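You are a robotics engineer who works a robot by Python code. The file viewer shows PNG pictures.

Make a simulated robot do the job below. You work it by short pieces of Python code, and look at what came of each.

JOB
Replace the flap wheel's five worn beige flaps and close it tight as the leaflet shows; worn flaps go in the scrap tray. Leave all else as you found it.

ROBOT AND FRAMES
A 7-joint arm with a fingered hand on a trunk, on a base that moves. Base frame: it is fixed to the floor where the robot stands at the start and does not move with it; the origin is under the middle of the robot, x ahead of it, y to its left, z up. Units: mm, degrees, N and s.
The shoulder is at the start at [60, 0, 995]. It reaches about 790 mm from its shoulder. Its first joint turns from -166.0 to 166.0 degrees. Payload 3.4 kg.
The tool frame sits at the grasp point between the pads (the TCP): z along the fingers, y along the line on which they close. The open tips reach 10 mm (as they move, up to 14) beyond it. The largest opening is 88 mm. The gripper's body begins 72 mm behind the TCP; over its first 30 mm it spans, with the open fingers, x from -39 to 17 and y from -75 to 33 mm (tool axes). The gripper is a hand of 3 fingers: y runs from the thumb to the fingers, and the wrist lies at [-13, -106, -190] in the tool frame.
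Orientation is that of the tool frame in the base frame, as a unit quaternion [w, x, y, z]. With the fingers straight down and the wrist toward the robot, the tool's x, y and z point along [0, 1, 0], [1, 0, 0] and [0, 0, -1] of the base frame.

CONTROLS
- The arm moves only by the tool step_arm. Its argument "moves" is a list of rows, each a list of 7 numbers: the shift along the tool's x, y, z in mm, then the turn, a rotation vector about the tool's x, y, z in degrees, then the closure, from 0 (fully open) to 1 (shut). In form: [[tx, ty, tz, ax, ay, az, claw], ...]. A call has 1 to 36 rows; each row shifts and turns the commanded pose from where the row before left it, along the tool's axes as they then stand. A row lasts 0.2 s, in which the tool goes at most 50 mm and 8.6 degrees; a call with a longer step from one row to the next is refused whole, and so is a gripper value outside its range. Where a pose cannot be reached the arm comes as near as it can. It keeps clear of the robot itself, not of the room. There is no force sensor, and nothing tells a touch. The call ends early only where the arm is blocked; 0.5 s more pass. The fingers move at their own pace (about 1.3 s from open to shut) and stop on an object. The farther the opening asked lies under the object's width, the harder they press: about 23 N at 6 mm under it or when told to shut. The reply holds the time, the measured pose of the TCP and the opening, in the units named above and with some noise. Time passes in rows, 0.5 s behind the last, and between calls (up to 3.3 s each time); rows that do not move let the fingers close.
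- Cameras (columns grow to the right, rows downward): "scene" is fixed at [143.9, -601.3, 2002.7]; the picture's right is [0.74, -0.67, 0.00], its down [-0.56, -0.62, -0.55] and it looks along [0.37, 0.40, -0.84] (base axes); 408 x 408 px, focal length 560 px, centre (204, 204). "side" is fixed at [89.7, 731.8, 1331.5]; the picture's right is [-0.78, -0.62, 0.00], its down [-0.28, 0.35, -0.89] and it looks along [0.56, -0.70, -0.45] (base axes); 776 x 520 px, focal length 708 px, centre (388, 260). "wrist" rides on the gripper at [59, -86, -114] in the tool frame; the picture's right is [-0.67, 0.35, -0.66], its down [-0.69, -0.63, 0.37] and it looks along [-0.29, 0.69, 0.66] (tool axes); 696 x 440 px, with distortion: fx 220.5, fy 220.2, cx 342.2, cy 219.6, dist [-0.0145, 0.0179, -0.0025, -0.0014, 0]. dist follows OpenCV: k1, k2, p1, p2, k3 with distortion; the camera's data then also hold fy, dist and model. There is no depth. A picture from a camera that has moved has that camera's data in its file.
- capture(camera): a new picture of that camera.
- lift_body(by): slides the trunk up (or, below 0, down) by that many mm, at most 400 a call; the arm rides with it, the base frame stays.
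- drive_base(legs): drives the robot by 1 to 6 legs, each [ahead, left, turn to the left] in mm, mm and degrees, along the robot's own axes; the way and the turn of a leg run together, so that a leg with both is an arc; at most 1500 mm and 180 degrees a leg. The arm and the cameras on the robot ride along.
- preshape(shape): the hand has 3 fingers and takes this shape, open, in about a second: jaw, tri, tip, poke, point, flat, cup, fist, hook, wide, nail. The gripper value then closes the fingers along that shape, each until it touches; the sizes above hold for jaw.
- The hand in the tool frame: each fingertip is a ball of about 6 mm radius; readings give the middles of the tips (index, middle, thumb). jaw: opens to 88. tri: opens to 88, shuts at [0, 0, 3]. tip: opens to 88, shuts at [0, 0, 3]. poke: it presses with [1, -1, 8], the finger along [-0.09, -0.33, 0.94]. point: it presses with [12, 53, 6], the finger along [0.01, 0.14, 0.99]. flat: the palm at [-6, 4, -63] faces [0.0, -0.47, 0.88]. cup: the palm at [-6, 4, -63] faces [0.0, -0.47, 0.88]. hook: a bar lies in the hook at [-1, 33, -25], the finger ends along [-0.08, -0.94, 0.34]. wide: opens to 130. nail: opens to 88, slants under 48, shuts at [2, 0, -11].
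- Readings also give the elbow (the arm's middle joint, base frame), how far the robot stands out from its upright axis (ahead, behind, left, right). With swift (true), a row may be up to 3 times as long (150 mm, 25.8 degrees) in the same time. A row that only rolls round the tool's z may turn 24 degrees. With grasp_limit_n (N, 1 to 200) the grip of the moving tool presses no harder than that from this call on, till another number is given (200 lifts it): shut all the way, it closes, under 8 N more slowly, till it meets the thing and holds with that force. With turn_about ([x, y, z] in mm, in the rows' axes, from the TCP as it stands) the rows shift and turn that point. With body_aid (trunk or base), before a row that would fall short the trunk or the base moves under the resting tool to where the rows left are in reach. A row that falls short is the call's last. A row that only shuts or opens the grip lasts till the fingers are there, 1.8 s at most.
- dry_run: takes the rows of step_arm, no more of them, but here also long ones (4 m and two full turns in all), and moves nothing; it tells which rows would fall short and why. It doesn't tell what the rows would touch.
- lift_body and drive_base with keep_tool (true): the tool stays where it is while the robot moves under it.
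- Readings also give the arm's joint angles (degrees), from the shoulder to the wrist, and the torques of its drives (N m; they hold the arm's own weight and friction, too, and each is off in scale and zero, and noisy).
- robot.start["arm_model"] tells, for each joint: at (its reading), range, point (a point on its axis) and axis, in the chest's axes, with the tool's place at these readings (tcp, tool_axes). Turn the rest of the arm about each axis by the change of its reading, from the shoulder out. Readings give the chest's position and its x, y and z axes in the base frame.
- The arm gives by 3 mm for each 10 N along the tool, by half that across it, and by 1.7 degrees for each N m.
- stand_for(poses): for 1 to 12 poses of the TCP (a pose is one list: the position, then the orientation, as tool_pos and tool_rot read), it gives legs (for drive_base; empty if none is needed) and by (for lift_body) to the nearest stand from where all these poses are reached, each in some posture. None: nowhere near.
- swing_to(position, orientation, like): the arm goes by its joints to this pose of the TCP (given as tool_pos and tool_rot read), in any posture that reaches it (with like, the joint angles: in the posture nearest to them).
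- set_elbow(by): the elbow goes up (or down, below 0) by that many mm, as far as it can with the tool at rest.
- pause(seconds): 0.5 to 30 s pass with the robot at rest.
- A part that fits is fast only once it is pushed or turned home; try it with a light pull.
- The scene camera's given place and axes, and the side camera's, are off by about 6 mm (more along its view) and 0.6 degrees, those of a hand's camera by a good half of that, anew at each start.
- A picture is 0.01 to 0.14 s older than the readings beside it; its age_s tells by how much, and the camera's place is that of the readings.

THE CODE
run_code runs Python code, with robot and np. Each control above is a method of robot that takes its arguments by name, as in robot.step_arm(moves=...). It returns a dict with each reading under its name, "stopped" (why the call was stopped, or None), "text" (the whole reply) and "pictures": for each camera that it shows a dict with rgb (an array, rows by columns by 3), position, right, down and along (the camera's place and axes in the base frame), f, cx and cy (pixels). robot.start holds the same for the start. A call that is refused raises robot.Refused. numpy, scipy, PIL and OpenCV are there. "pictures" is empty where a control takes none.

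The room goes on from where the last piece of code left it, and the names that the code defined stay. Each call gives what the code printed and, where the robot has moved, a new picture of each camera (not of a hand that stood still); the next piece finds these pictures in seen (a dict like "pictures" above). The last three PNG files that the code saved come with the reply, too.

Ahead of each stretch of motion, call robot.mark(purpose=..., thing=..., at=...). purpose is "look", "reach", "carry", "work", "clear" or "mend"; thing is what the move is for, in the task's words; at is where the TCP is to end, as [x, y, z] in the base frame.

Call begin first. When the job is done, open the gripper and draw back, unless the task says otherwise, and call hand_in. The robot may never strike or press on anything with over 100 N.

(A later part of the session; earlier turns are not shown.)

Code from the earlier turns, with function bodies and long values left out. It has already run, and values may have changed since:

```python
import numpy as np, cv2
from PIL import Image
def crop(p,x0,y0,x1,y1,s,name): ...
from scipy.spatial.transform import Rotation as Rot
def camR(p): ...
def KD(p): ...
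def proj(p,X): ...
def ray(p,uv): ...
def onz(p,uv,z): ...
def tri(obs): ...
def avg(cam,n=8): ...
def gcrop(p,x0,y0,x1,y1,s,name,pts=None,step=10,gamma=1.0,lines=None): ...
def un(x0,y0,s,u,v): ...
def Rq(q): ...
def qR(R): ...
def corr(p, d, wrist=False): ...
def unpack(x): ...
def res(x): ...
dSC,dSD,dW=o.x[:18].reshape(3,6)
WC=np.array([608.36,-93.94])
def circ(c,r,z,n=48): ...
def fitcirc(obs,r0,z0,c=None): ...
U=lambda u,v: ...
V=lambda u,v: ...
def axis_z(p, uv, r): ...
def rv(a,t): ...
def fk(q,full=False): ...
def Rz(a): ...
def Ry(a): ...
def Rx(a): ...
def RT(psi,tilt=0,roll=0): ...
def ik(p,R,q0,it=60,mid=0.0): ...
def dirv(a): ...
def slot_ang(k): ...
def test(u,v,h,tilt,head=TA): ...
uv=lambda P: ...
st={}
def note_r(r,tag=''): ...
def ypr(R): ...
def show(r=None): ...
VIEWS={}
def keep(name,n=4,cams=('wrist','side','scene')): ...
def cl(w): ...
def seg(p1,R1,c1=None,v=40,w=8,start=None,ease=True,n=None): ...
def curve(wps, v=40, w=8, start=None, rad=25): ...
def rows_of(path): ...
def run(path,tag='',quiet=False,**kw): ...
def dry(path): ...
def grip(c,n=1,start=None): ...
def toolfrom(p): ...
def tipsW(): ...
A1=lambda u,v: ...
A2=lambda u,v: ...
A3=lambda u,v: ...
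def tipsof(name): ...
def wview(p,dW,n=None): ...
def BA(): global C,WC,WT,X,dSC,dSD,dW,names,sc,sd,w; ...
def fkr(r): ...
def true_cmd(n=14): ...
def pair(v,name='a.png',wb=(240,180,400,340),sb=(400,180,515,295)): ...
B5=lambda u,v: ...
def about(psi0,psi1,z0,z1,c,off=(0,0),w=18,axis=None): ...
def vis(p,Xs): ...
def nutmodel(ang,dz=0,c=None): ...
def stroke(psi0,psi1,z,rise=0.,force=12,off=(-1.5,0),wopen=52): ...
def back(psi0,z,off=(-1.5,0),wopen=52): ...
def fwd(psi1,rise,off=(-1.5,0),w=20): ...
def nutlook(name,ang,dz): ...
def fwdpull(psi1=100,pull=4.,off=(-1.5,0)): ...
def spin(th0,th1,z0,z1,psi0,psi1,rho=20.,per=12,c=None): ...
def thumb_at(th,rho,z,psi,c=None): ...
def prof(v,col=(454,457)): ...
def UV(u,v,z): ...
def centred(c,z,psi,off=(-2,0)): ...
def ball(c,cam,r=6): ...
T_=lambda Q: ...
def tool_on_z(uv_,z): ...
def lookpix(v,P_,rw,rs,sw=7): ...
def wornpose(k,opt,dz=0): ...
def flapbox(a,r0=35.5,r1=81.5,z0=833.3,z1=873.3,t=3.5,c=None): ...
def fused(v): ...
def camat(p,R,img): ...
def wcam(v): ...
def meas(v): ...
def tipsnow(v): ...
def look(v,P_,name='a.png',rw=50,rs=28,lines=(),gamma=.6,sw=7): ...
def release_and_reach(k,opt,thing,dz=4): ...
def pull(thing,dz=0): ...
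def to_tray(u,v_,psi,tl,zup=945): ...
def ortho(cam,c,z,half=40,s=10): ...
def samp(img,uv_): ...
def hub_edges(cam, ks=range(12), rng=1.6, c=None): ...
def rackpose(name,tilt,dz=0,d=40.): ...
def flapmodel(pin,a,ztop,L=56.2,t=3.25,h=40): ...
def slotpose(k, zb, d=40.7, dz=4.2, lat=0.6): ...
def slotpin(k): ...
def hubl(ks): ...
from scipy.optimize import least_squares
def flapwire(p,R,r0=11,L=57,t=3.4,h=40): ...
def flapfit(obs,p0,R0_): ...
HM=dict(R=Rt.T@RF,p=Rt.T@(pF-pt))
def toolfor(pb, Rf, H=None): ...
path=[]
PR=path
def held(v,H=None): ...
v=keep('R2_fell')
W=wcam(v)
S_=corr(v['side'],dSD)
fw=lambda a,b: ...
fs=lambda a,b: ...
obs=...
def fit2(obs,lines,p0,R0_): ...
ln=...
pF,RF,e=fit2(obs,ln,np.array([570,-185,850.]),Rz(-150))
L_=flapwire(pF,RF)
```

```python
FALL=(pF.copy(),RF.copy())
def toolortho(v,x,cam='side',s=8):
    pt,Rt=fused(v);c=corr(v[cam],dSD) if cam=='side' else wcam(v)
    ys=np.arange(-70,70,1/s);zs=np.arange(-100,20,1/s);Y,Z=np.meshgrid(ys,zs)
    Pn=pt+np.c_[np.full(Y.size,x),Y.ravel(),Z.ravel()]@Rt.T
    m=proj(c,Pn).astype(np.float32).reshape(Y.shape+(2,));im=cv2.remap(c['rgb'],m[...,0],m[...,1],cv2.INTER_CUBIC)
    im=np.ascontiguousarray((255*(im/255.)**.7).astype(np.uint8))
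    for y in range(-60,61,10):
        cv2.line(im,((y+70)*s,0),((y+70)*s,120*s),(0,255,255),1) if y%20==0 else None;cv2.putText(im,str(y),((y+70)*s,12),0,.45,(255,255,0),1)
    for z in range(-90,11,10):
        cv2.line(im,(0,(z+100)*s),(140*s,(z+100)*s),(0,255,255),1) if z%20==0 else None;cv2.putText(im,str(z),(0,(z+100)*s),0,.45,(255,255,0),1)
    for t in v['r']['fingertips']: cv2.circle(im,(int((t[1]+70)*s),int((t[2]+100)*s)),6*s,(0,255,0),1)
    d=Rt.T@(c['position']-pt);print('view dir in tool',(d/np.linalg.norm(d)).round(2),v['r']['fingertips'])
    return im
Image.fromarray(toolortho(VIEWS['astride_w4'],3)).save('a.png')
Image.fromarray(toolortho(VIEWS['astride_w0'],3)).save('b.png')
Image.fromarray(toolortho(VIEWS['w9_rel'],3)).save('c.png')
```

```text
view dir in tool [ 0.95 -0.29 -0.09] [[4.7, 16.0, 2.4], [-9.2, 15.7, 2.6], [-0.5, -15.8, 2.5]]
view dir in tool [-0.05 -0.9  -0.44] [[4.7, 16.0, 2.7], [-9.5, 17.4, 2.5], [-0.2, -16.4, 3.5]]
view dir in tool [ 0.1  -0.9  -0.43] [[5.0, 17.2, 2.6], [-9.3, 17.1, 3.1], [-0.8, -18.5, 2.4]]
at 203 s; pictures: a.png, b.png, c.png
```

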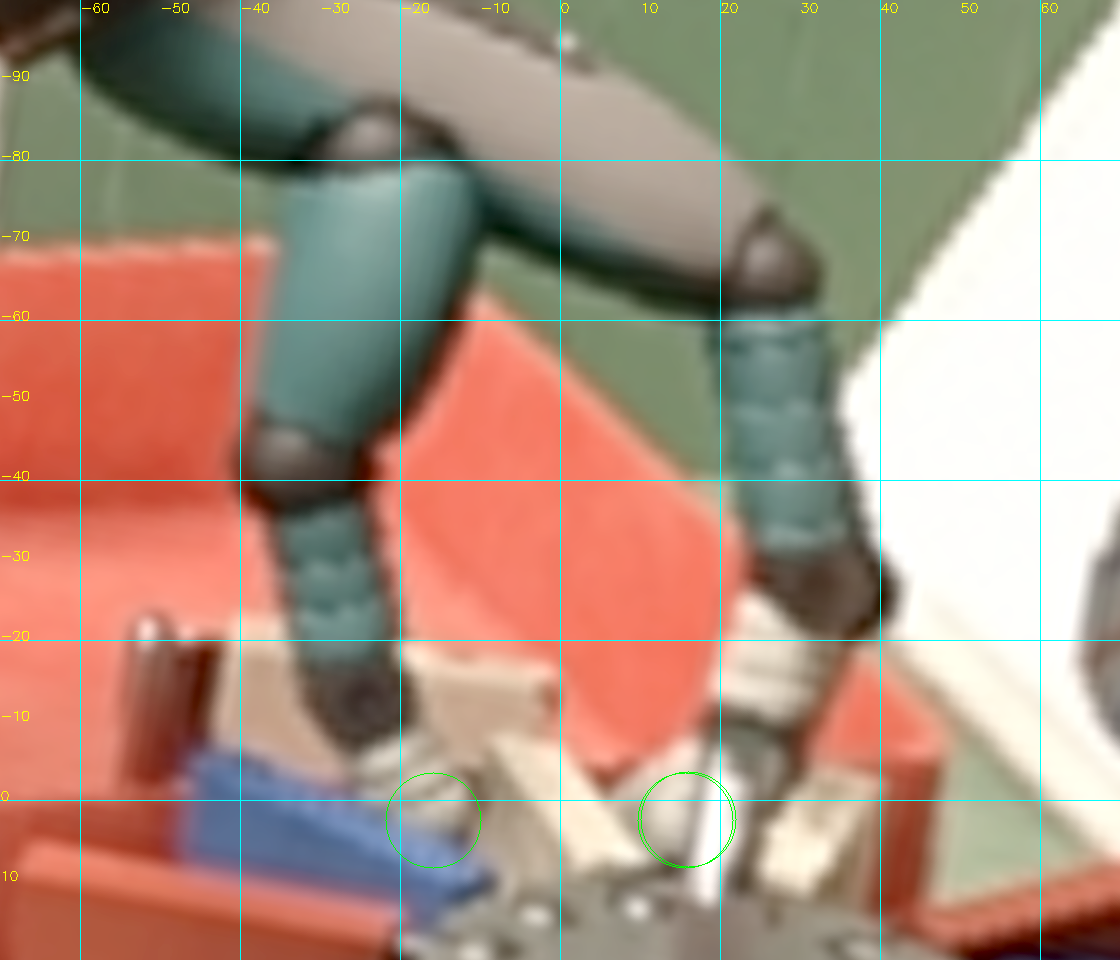

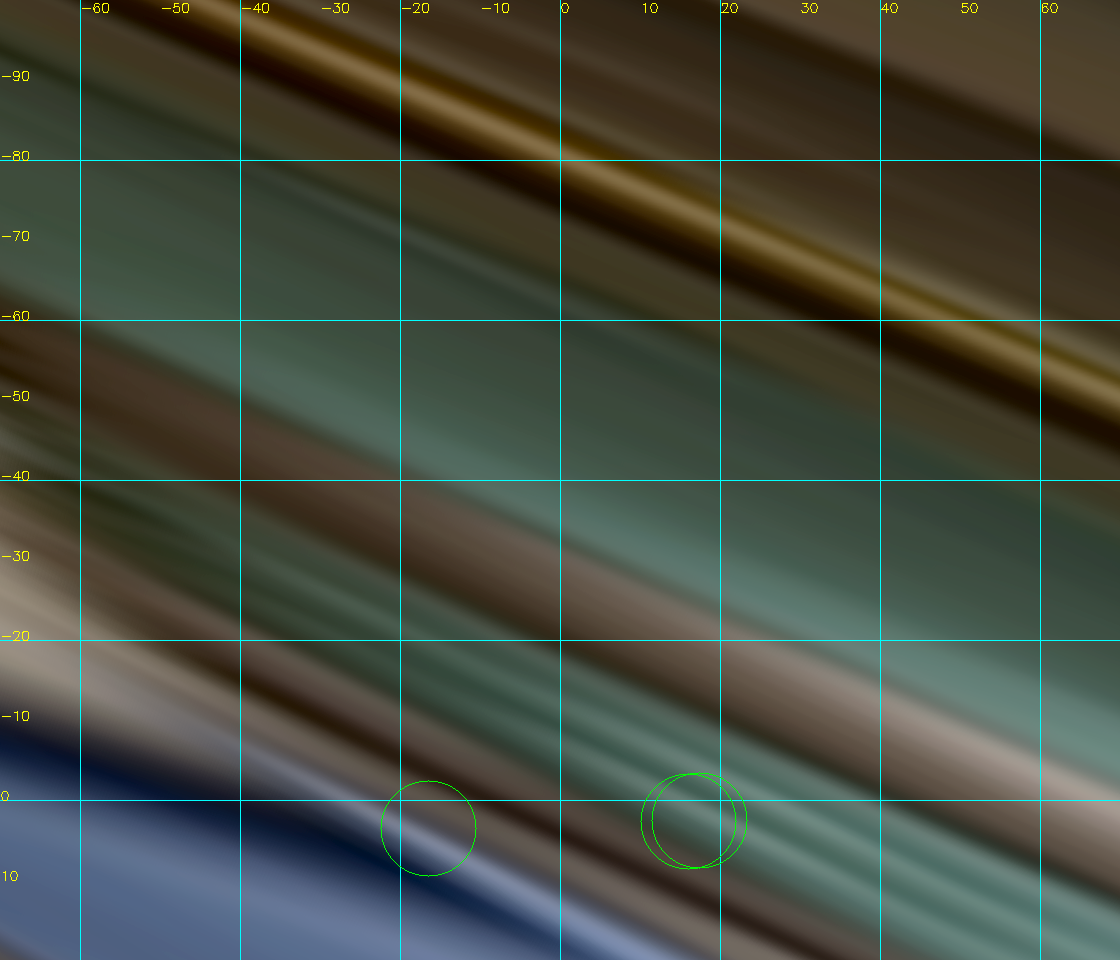

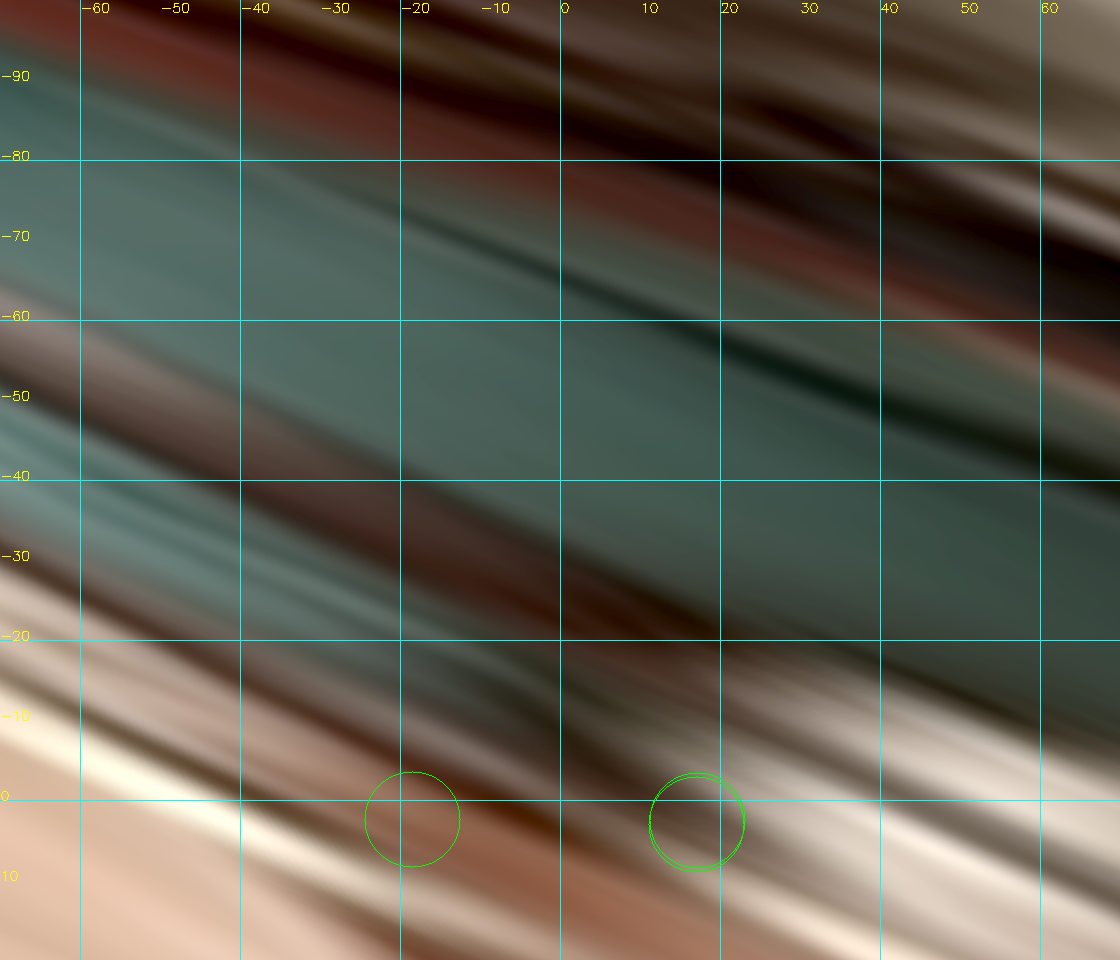

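```python
def handballs(h=16.):
    # spheres along the fingers for tips at +-h
    d=h-16;ch=[[(5,16+d,2.6,6),(5,24+.8*d,-6,6.5),(6,32+.55*d,-25,7.5),(8,27,-66,7.5)],
               [(-9.3,16+d,2.8,6),(-9.5,24.5+.8*d,-7,6.5),(-11,36+.55*d,-25,7.5),(-14,28,-66,7.5)],
               [(0,-16-d,2.5,6),(1,-23.5-.85*d,-11,7),(4,-31-.45*d,-41,8.5),(6,-23,-76,13)]]
    B=[]
    for c in ch:
        c=np.array(c,float)
        for i in range(3):
            for t in np.linspace(0,1,5,endpoint=False): B.append(c[i]*(1-t)+c[i+1]*t)
    return np.array(B)
def boxd(P_,c,R,hs):
    q=np.abs((P_-c)@R)-hs;return np.linalg.norm(np.maximum(q,0),axis=1)+np.minimum(q.max(1),0)
SW={5:-7.}
def wheelbox(k):
    a=slot_ang(k)+SW.get(k,0);return (slotpin(k)+34*dirv(a)+[0,0,853.3],Rz(a),np.array([23,3.5,20.]))
TRAYW=(UV(562,-286.5,825),Rz(7.6-1.6),np.array([108,1.8,25.]))
def clear(p,R,boxes,h=16.):
    B=handballs(h);P_=p+B[:,:3]@R.T;return [float((boxd(P_,*b)-B[:,3]).min()) for b in boxes]
def flapB(p,R): return (p+R@np.array([34,0,-20.]),R,np.array([23,3.5,20.]))
def grippose(pF,RF,r,depth,tilt,opt='A',roll=0,lat=0):
    # TCP pose on a flap (model axes RF): r from the pin, TCP depth under the top edge
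    R=RF@RT(90 if opt=='A' else -90,tilt,roll);return pF+RF@np.array([r,lat,-depth]),R
pF,RF=FALL
res=[]
for opt in 'AB':
  for r in (22,26,30,34):
    for tilt in (-25,-15,-5,5,15,25,35):
      for roll in (-15,-8,0,8,15):
        for lat in (-3,-1.5,0):
          for h in (13.5,):
            R=RF@RT(90 if opt=='A' else -90,tilt,roll)
            tips=np.array([[5,8,2.8],[-9.3,8,3],[0,-8,2.3]])@R.T@RF
            depth=9+tips[:,2].max()
            p,R=grippose(pF,RF,r,depth,tilt,opt,roll,lat)
            c=clear(p,R,[TRAYW,wheelbox(5),wheelbox(6),flapB(pF,RF)],h)
            res.append((min(c[:3]),opt,r,tilt,roll,lat,round(depth,1),np.round(c,1),np.round(ypr(R))))
res.sort(key=lambda x:-x[0])
for o in 'AB':
    for x in [x for x in res if x[1]==o][:8]: print(x)
    print()
    for x in [x for x in res if x[1]==o and x[4]==0][:5]: print(x)
    print()
```

```text
(-2.3897785631891875, 'A', 22, 35, -8, -1.5, np.float64(12.8), array([-2.3,  5.1, -2.4,  2.7]), array([-52.,  18.,  -8.]))
(-3.3600571871680733, 'A', 22, 25, -8, -1.5, np.float64(11.2), array([-3.4,  5.8, -3.2,  2.7]), array([-54.,   8.,  -8.]))
(-3.434594967856788, 'A', 22, 35, -8, 0, np.float64(12.8), array([-3.4,  4.4, -0.9,  3.5]), array([-52.,  18.,  -8.]))
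(-3.640022290508899, 'A', 22, 5, -15, -3, np.float64(9.0), array([-3. ,  5.5, -3.6,  1.2]), array([-58., -12., -15.]))
(-3.8772331923239847, 'A', 22, 35, -8, -3, np.float64(12.8), array([-1.3,  5.9, -3.9,  1.2]), array([-52.,  18.,  -8.]))
(-4.1664616285193645, 'A', 22, 5, -8, -3, np.float64(8.0), array([-4.2,  6.2, -0.5,  1.2]), array([-56., -12.,  -8.]))
(-4.2546810238261425, 'A', 22, 35, 0, -3, np.float64(11.9), array([-4.3,  4.6,  1.7,  1. ]), array([-55.,  18.,  -0.]))
(-4.256586932834694, 'A', 22, 5, -15, -1.5, np.float64(9.0), array([-4.3,  5.4, -3.4,  2.7]), array([-58., -12., -15.]))

(-4.2546810238261425, 'A', 22, 35, 0, -3, np.float64(11.9), array([-4.3,  4.6,  1.7,  1. ]), array([-55.,  18.,  -0.]))
(-5.219918074074625, 'A', 22, 25, 0, -3, np.float64(10.2), array([-5.2,  6.3,  2.2,  1. ]), array([-55.,   8.,  -0.]))
(-5.449430934060466, 'A', 22, 35, 0, -1.5, np.float64(11.9), array([-5.4,  3.6,  3.2,  2.5]), array([-55.,  18.,  -0.]))
(-5.624078609649087, 'A', 22, 15, 0, -3, np.float64(8.5), array([-5.6,  6.9,  2. ,  1. ]), array([-55.,  -2.,  -0.]))
(-5.643751043160546, 'A', 22, 25, 0, -1.5, np.float64(10.2), array([-5.6,  5.6,  3.5,  2.5]), array([-55.,   8.,  -0.]))

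(-1.7876162846695962, 'B', 22, -15, -8, -3, np.float64(8.7), array([-1.8, -1.8,  0.8,  0.5]), array([125.,   2.,  -8.]))
(-1.7881018309191203, 'B', 22, -25, -8, -3, np.float64(9.6), array([-1.3, -1.8,  1.5,  0.5]), array([124.,  -8.,  -8.]))
(-1.9568512616942835, 'B', 26, -25, 0, -1.5, np.float64(8.6), array([-2. ,  1.8, -1.4,  2.5]), array([125.,  -8.,   0.]))
(-1.9792275253945535, 'B', 22, -25, 0, -1.5, np.float64(8.6), array([ 0.1, -2. , -0.9,  2.5]), array([125.,  -8.,   0.]))
(-2.2029701678861473, 'B', 30, 5, 15, -3, np.float64(8.8), array([-2.2,  3.5, -2.2,  1.2]), array([119.,  22.,  14.]))
(-2.2374342130943603, 'B', 22, -5, -8, -3, np.float64(7.8), array([-2.2, -1.5,  0. ,  0.5]), array([127.,  12.,  -7.]))
(-2.2654203760221803, 'B', 22, -15, 0, -1.5, np.float64(7.6), array([-0.6, -2.3, -1.5,  2.5]), array([125.,   2.,   0.]))
(-2.272352590043587, 'B', 22, -15, 0, 0, np.float64(7.6), array([-1.8, -2.3, -0.1,  4. ]), array([125.,   2.,   0.]))

(-1.9568512616942835, 'B', 26, -25, 0, -1.5, np.float64(8.6), array([-2. ,  1.8, -1.4,  2.5]), array([125.,  -8.,   0.]))
(-1.9792275253945535, 'B', 22, -25, 0, -1.5, np.float64(8.6), array([ 0.1, -2. , -0.9,  2.5]), array([125.,  -8.,   0.]))
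(-2.2654203760221803, 'B', 22, -15, 0, -1.5, np.float64(7.6), array([-0.6, -2.3, -1.5,  2.5]), array([125.,   2.,   0.]))
(-2.272352590043587, 'B', 22, -15, 0, 0, np.float64(7.6), array([-1.8, -2.3, -0.1,  4. ]), array([125.,   2.,   0.]))
(-2.3015429834925616, 'B', 22, -5, 0, -1.5, np.float64(6.7), array([-1.3, -2.3, -2.2,  2.5]), array([125.,  12.,   0.]))
at 203 s; pictures: none, as the robot has not moved
```

```python
def rimline(z,v0,v1): return np.array([UV(470,v0,z),UV(520,v0+(v1-v0)*.25,z),UV(570,(v0+v1)/2,z),UV(620,v0+(v1-v0)*.75,z),UV(665,v1,z)])
def plane_of(c,qs):
    D=np.array([ray(c,q) for q in qs]);n=np.linalg.svd(D)[2][-1];return n,n@c['position']
# brightest ridge of the rim in the side picture
g=S_['rgb'].astype(float)[...,1];qs=[]
for x in list(range(459,470,2))+list(range(500,514,2))+list(range(526,552,3)):
    y0=221+(x-458)*(245-221)/(557-458);ys=np.arange(y0-4,y0+4,.1);pr=samp(S_['rgb'].astype(np.float32),np.c_[np.full(len(ys),x),ys]).mean(1)
    dg=pr[10:]-pr[:-10];i=np.argmin(dg);qs.append((x,ys[i+5]))
print(np.round(qs,1).tolist())
n1,d1=plane_of(S_,np.array(qs))
for z in (840,845,850): print(z,[np.round(uv(onz(S_,np.array(q),z)),1).tolist() for q in (qs[0],qs[-1])])
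ims=[]
for nm in ['R2_fell','R2_hang','w7_tray']:
    c=wcam(VIEWS[nm]);L_=[proj(c,rimline(z,-283,-287.5)) for z in (850,800.7)]
    m=L_[0][1];ims.append(gcrop(c,m[0]-50,min(m[1]-50,340),m[0]+50,min(m[1]+50,440),5,None,gamma=.8,lines=L_))
Image.fromarray(np.hstack([i[:490,:490] for i in ims])).save('a.png')
```

```text
[[459.0, 220.4], [461.0, 220.5], [463.0, 221.5], [465.0, 221.5], [467.0, 222.5], [469.0, 221.6], [500.0, 230.5], [502.0, 231.5], [504.0, 231.6], [506.0, 232.4], [508.0, 232.5], [510.0, 233.5], [512.0, 233.5], [526.0, 237.5], [529.0, 237.5], [532.0, 238.5], [535.0, 239.5], [538.0, 240.5], [541.0, 240.5], [544.0, 241.5], [547.0, 242.5], [550.0, 243.5]]
840 [[644.2, -307.2, 840.0], [479.5, -299.1, 840.0]]
845 [[639.5, -296.7, 845.0], [476.5, -288.8, 845.0]]
850 [[634.7, -286.3, 850.0], [473.4, -278.4, 850.0]]
at 203 s; pictures: a.png
```

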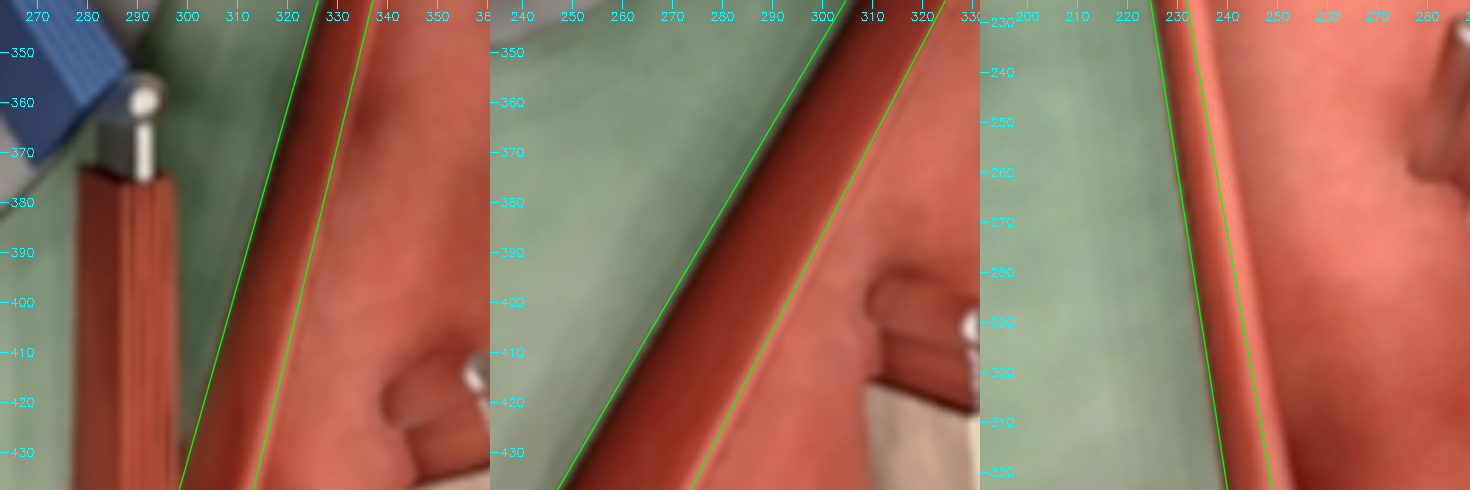

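```python
TRAYW=(UV(562,-286.6,824.2),Rz(7.6-1.8),np.array([108,1.3,24.2]))
from scipy.optimize import minimize
def ev(x,opt,h,dep):
    r,tilt,roll,lat,yaw=x
    R=RF@RT((90 if opt=='A' else -90)+yaw,tilt,roll)
    tips=np.array([[5,8,2.8],[-9.3,8,3],[0,-8,2.3]])@R.T@RF
    depth=dep+tips[:,2].max();p=pF+RF@np.array([r,lat,-depth])
    return p,R,np.array(clear(p,R,[TRAYW,wheelbox(5),wheelbox(6),flapB(pF,RF)],h)),tips+[r,lat,-depth]
for opt in 'A':
  for dep in (6,7.5,9):
    for rmin in (20,22,25):
      best=None
      for t0 in (0,20,40):
        def cost(x):
            c=ev(x,opt,13.,dep)[2];return np.log(np.exp(-2*(c-[0,0,0,1.])).sum())/2+.003*x[2]**2+.003*x[4]**2
        s=minimize(cost,[rmin+1,t0,-4,-2,0],bounds=[(rmin,40),(-20,45),(-12,12),(-4,4),(-12,12)],method='Powell')
        if best is None or s.fun<best.fun: best=s
      p,R,c,t=ev(best.x,opt,13.,dep);print(dep,rmin,best.x.round(1),c.round(1),np.round(ypr(R)),t[:,[0,2]].round(1).tolist())
```

```text
6 20 [20.  44.4 -3.8 -1.7  1. ] [0.5 1.2 0.7 1.9] [-52.  28.  -4.] [[17.9, -15.9], [28.2, -6.0], [22.1, -12.8]]
6 22 [22.  45.  -4.6 -2.2 -0.2] [-0.2  1.6  0.2  1.5] [-53.  28.  -4.] [[20.0, -16.0], [30.3, -6.0], [24.1, -13.0]]
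6 25 [25.  45.  -3.5 -3.4 -0.1] [-1.1  2.7 -0.6  0.3] [-53.  28.  -3.] [[23.1, -16.0], [33.4, -6.0], [27.0, -12.8]]
7.5 20 [20.  44.4 -3.  -1.8  2.2] [0.3 0.9 0.6 1.7] [-51.  28.  -4.] [[17.8, -17.4], [28.1, -7.5], [22.2, -14.1]]
7.5 22 [22.  45.  -3.6 -2.6  0.3] [-0.2  0.8  0.3  1.1] [-53.  28.  -4.] [[20.0, -17.5], [30.3, -7.5], [24.0, -14.3]]
7.5 25 [25.  45.  -5.9 -2.9 -1.7] [-1.1  1.2 -0.8  0.6] [-54.  28.  -5.] [[23.1, -17.5], [33.3, -7.5], [27.0, -14.7]]
9 20 [20.  42.5 -4.8 -2.   0. ] [0.1 0.9 0.4 1.7] [-53.  26.  -5.] [[17.7, -18.5], [28.4, -9.0], [22.0, -15.8]]
9 22 [22.  44.5 -4.3 -2.5  0.5] [-0.5  0.3 -0.2  1.1] [-52.  28.  -4.] [[19.9, -18.9], [30.2, -9.0], [24.1, -15.9]]
9 25 [25.  45.  -4.1 -3.6 -0.1] [-1.5  1.  -1.1  0.1] [-53.  28.  -4.] [[23.0, -19.0], [33.3, -9.0], [27.0, -15.9]]
at 203 s; pictures: none, as the robot has not moved
```

```python
xg=[21.5,33,-4,-2.3,0]
pg,Rg,c,t=ev(xg,'A',13.,7.5);print(pg.round(1),np.round(ypr(Rg),1),c.round(1),t.round(1))
for nm,dr in [('vert',np.array([0,0,1.])),('tool',-Rg[:,2]),('flap',RF[:,2])]:
    print(nm,[np.round(clear(pg+s_*dr,Rg,[TRAYW,wheelbox(5),wheelbox(6),flapB(pF,RF)],13.),1).tolist() for s_ in (5,10,20,30,45)])
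hov=pg+[0,0,42]
a=np.round(ypr(Rg),2)
path=curve([(np.r_[hov[:2],925],a,cl(19)),(hov,a,cl(19))],v=22,w=8,rad=25)
print(len(path),hov);dry(path)
print(min(min(clear(p,R,[TRAYW,wheelbox(5),wheelbox(6),flapB(pF,RF)],16.)) for p,R,c in path))
```

```text
[ 570.7 -183.9  838.8] [-53.7  16.3  -4.2] [-1.4  5.1 -0.3  1.3] [[ 18.5   5.9 -15.1]
 [ 30.6   5.9  -7.5]
 [ 23.1 -10.1 -12.9]]
vert [[1.1, 5.1, 1.8, 1.4], [3.8, 5.1, 3.4, 1.4], [9.7, 5.1, 7.0, 2.7], [17.9, 5.1, 11.0, 10.0], [30.9, 8.6, 18.7, 24.0]]
tool [[1.8, 4.2, 1.5, 1.0], [5.3, 3.2, 2.9, 0.7], [12.2, 1.2, 6.0, 1.3], [20.2, -0.7, 9.4, 8.8], [33.8, 0.5, 16.1, 23.0]]
flap [[0.4, 6.4, 1.5, 1.3], [2.4, 7.6, 2.8, 1.3], [7.2, 9.5, 6.0, 3.1], [15.1, 12.7, 10.4, 11.0], [26.7, 19.9, 19.7, 25.2]]
11 [ 570.74 -183.85  880.84]
every row is in reach
fingertips at the last pose, as now bent (base frame): [[574.0, -180.0, 880.0], [561.0, -183.0, 885.0], [586.0, -183.0, 881.0]]
8.179747360279704
at 203 s; pictures: scene, wrist, side
```

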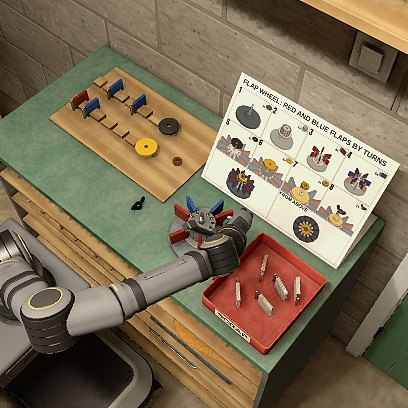

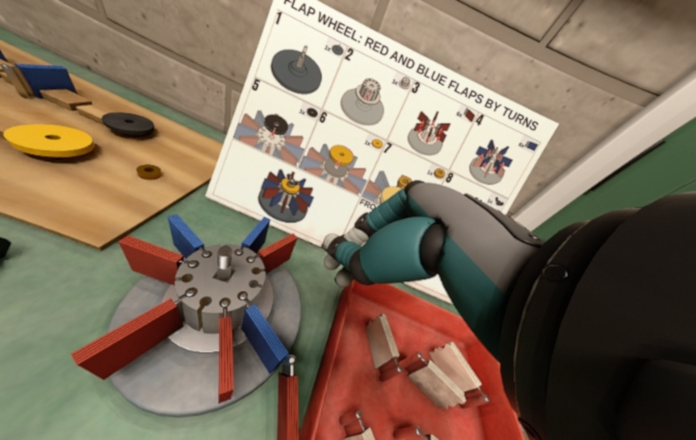

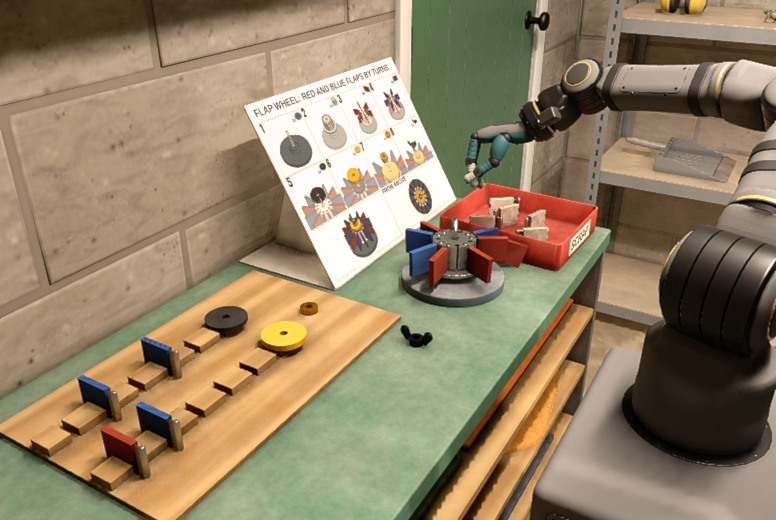

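```python
robot.mark(purpose='mend',thing='fallen red flap',at=[float(x) for x in pg])
path=[(p,R,cl(19)) for p,R,c in path]
run(path,'over fallen')
v=keep('over_fallen')
print((meas(v)-st['cp']).round(1))
fw,fs=look(v,pF+RF@np.array([28,0,-10]),rw=60,rs=35,lines=flapwire(pF,RF)+[rimline(848.4,-282.5,-288.5)]+flapbox(slot_ang(6)))
fw,fs=look(v,pF+RF@np.array([28,0,-10]),name='b.png',rw=60,rs=35)
```

```text
t 206.2 pos [ 572.7 -184.5  880.4] ypr [-52.28  16.58  -4.09] w 17.6 | dev [ 1.96 -0.65 -0.44] rot [-0.18  0.16  0.23] | stopped: None
   q [-104.6, -22.3, -126.8, 117.1, -80.4, 50.2, 83.6] tq [-0.05, 5.69, 1.26, -3.95, -0.4, -0.03, 0.14] tips [[5.6, 15.8, 3.2], [-9.9, 14.9, 2.9], [-0.2, -16.2, 3.0]]
[ 1.8 -0.2  0.6]
at 206 s; pictures: scene, wrist, side, a.png, b.png
```

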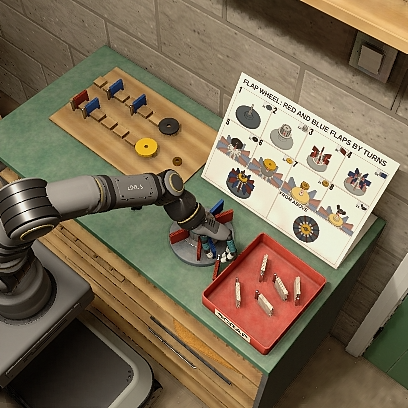

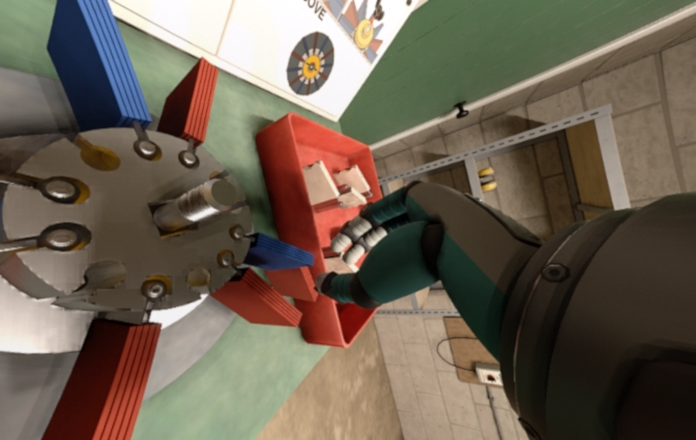

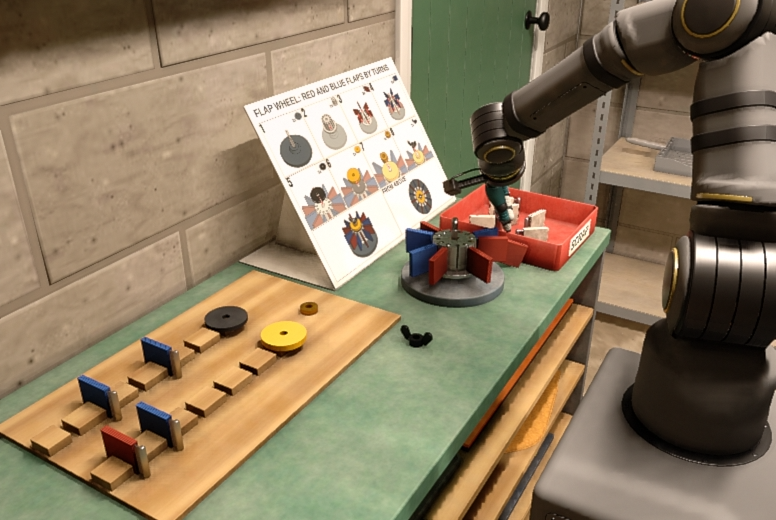

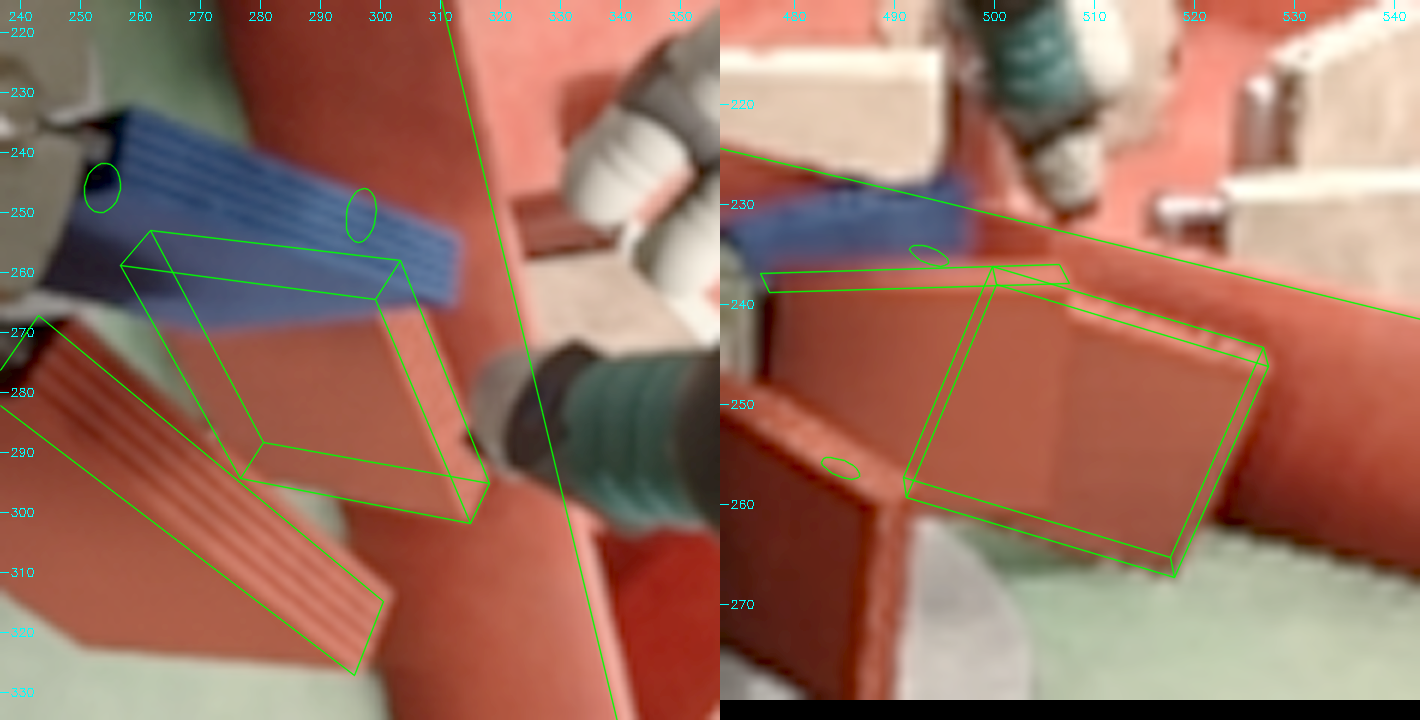

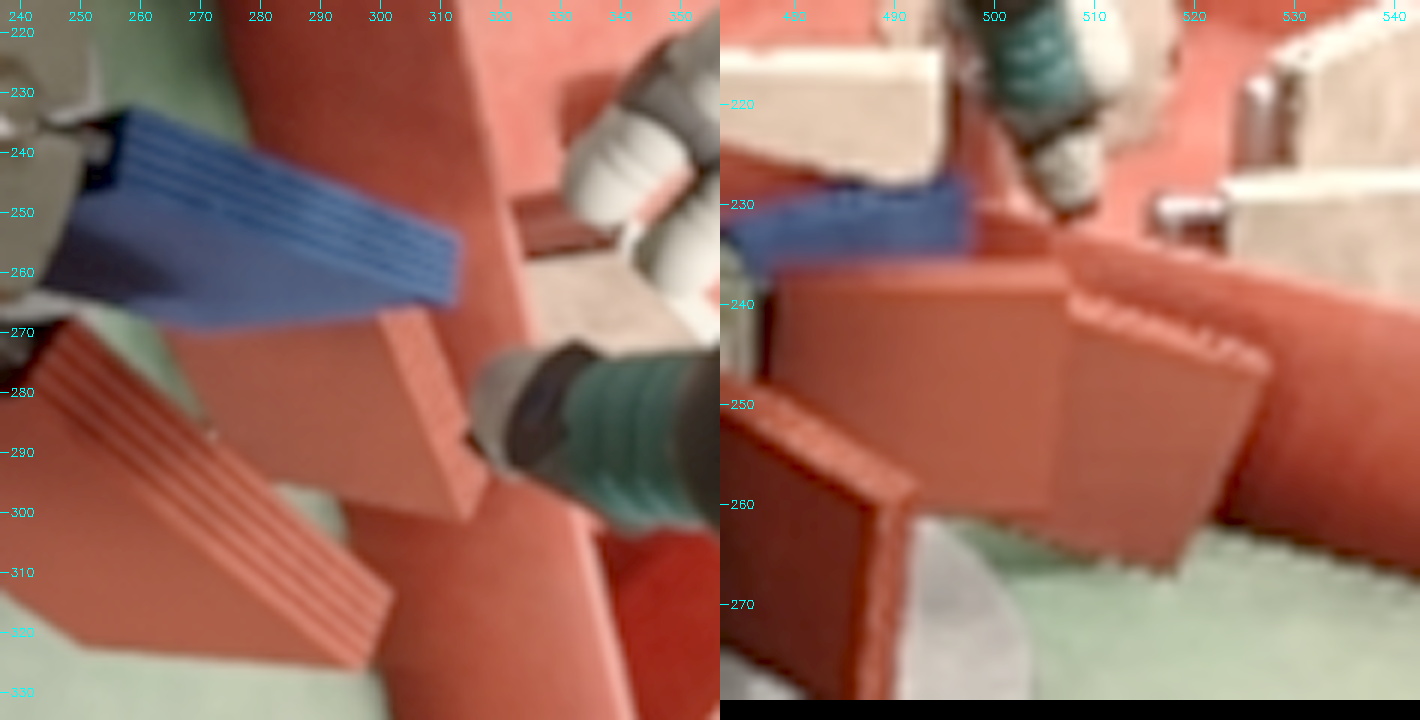

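```python
off=np.array([-1.5,.3,-.6])
path=seg(pg+off+[0,0,24],Rg,cl(17.2),v=7)
path=[(p,R,cl(17.2)) for p,R,c in path]
run(path,'near fallen')
v=keep('near_fallen')
print((meas(v)-pg).round(1),[(RF.T@(t-pF)).round(1) for t in tipsnow(v)])
```

```text
t 207.3 pos [ 569.6 -183.6  861.8] ypr [-53.48  16.5   -4.15] w 16.7 | dev [ 0.36 -0.05 -0.44] rot [-0.08  0.2   0.22] | stopped: None
   q [-103.7, -26.6, -125.2, 118.1, -85.7, 53.0, 88.6] tq [-0.11, 6.03, 2.45, -4.13, -0.37, 0.17, 0.13] tips [[5.3, 15.7, 3.1], [-10.0, 14.3, 3.4], [0.1, -15.0, 3.9]]
[-1.8  0.2 23.4] [array([12.7, 12.5,  7.6]), array([25.7, 11.1, 15.7]), array([ 18.7, -18.1,   8.1])]
at 207 s; pictures: scene, wrist, side
```

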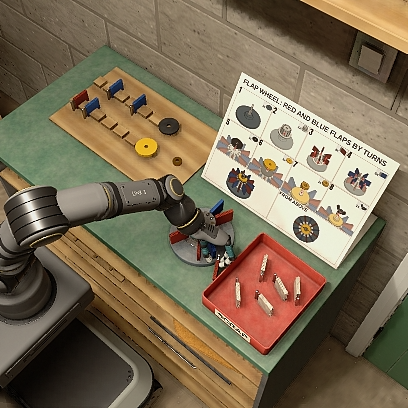

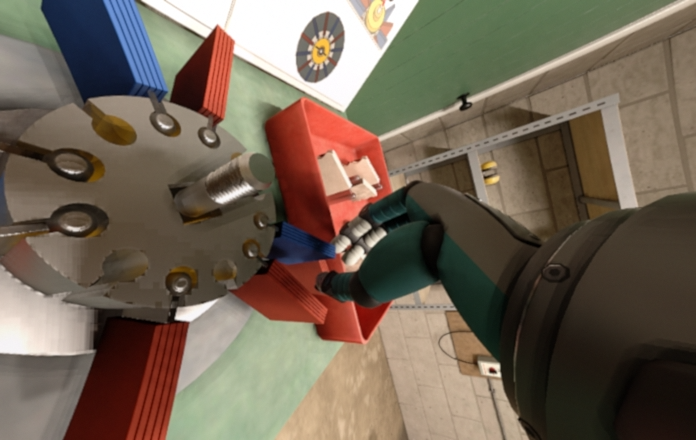

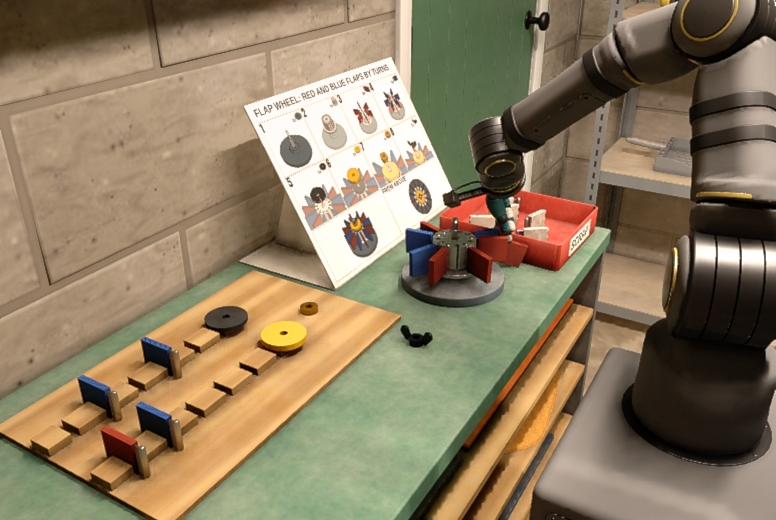

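```python
off=np.array([-.2,.1,-.2]);yF=RF[:,1]
path=seg(pg+off+[0,0,7],Rg,cl(17.2),v=6,ease=False)
path+=[(pg+off+[0,0,3]+.5*yF,Rg,cl(14)),(pg+off+1.3*yF,Rg,cl(14)),(pg+off+1.8*yF,Rg,cl(14))]
path+=grip(1.,3,path[-1])
run(path,'grip fallen',grasp_limit_n=15)
v=keep('grip_fallen')
print((meas(v)-pg).round(1),[(RF.T@(t-pF)).round(1) for t in tipsnow(v)])
fw,fs=look(v,pF+RF@np.array([28,0,-10]),rw=60,rs=35,lines=flapwire(pF,RF)+[rimline(848.4,-282.5,-288.5)]+flapbox(slot_ang(6)))
```

```text
t 209.7 pos [ 573.  -185.7  843.3] ypr [-53.41  16.43  -4.65] w 5.0 | dev [ 1.42 -0.48  4.65] rot [-0.44 -0.16  0.29] | stopped: None
   q [-105.9, -30.5, -127.4, 118.0, -91.1, 53.9, 93.1] tq [1.04, 2.65, -0.09, -1.22, 0.44, -0.14, -0.02] tips [[3.7, 7.9, 2.8], [-10.8, 9.0, 2.6], [-1.8, -7.0, 1.8]]
[ 1.6 -1.4  4.1] [array([ 17.9,   7.9, -10.6]), array([29.9,  9. , -2.5]), array([22.6, -7. , -7.7])]
at 210 s; pictures: scene, wrist, side, a.png
```

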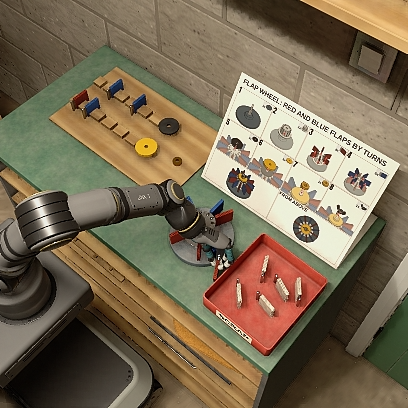

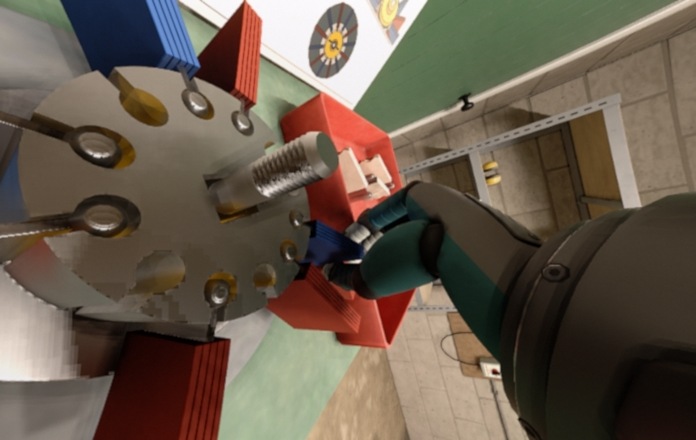

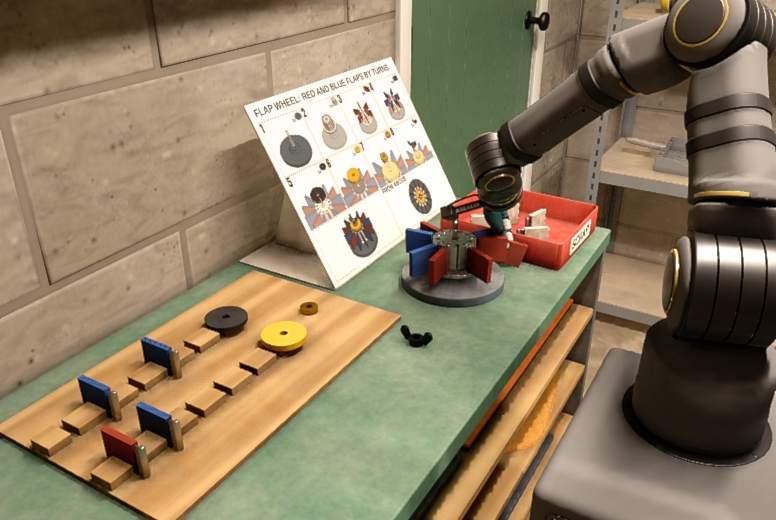

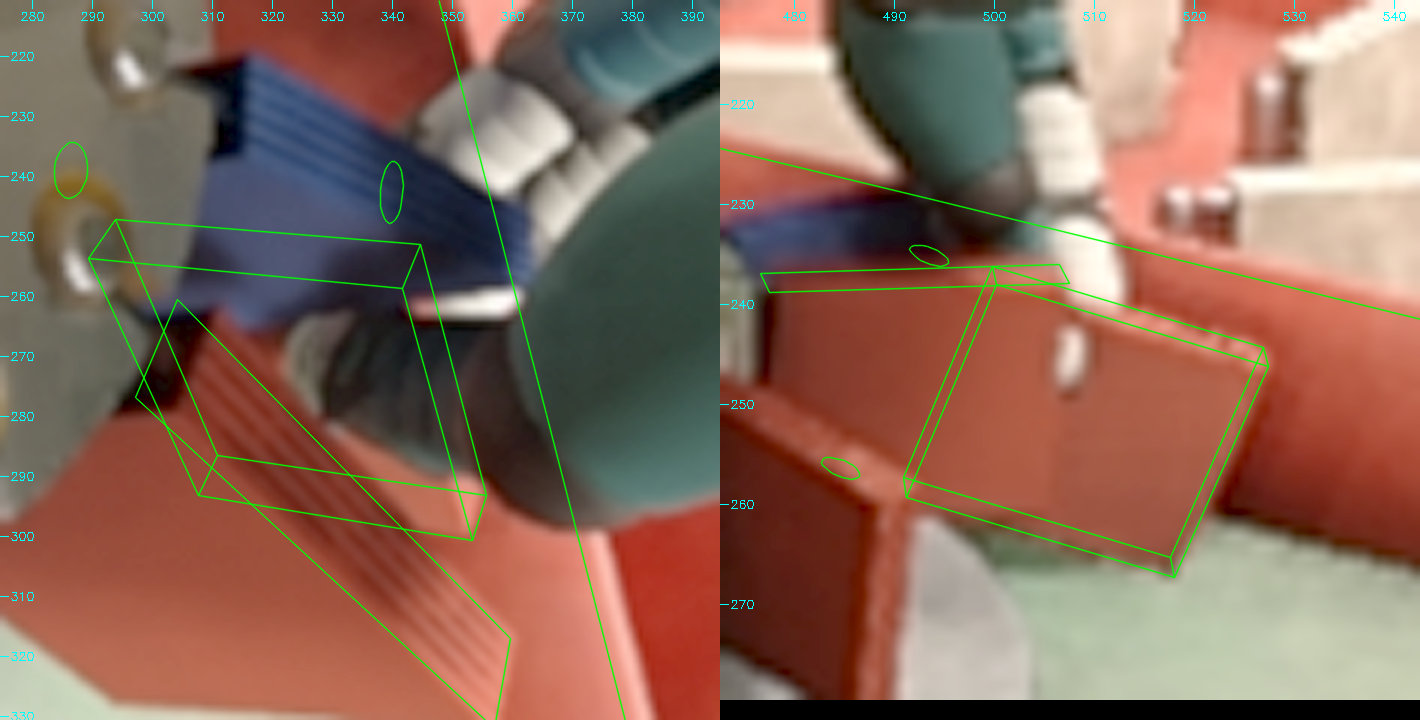

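```python
path=[(st['cp']-1.0*yF,Rg,cl(16.3))]*3
run(path,'ease')
v=keep('ease_fallen')
print((meas(v)-pg).round(1),[(RF.T@(t-pF)).round(1) for t in tipsnow(v)])
fw,fs=look(v,pF+RF@np.array([28,0,-10]),rw=60,rs=35,lines=flapwire(pF,RF)+[rimline(848.4,-282.5,-288.5)]+flapbox(slot_ang(6)))
```

```text
t 210.8 pos [ 572.6 -183.8  839.1] ypr [-53.73  16.27  -4.26] w 17.4 | dev [1.6  0.6  0.45] rot [-0.03 -0.05 -0.01] | stopped: None
   q [-106.0, -30.9, -127.7, 118.3, -91.5, 53.8, 93.6] tq [0.1, 6.62, 2.17, -4.16, -0.4, 0.17, 0.07] tips [[4.5, 12.8, 2.8], [-10.9, 14.3, 1.4], [-0.9, -11.5, 1.8]]
[ 0.8 -0.7 -0.5] [array([ 18.7,  11.7, -15.1]), array([30.8, 13.1, -5.4]), array([ 23.6, -12.6, -12.7])]
at 211 s; pictures: scene, wrist, side, a.png
```

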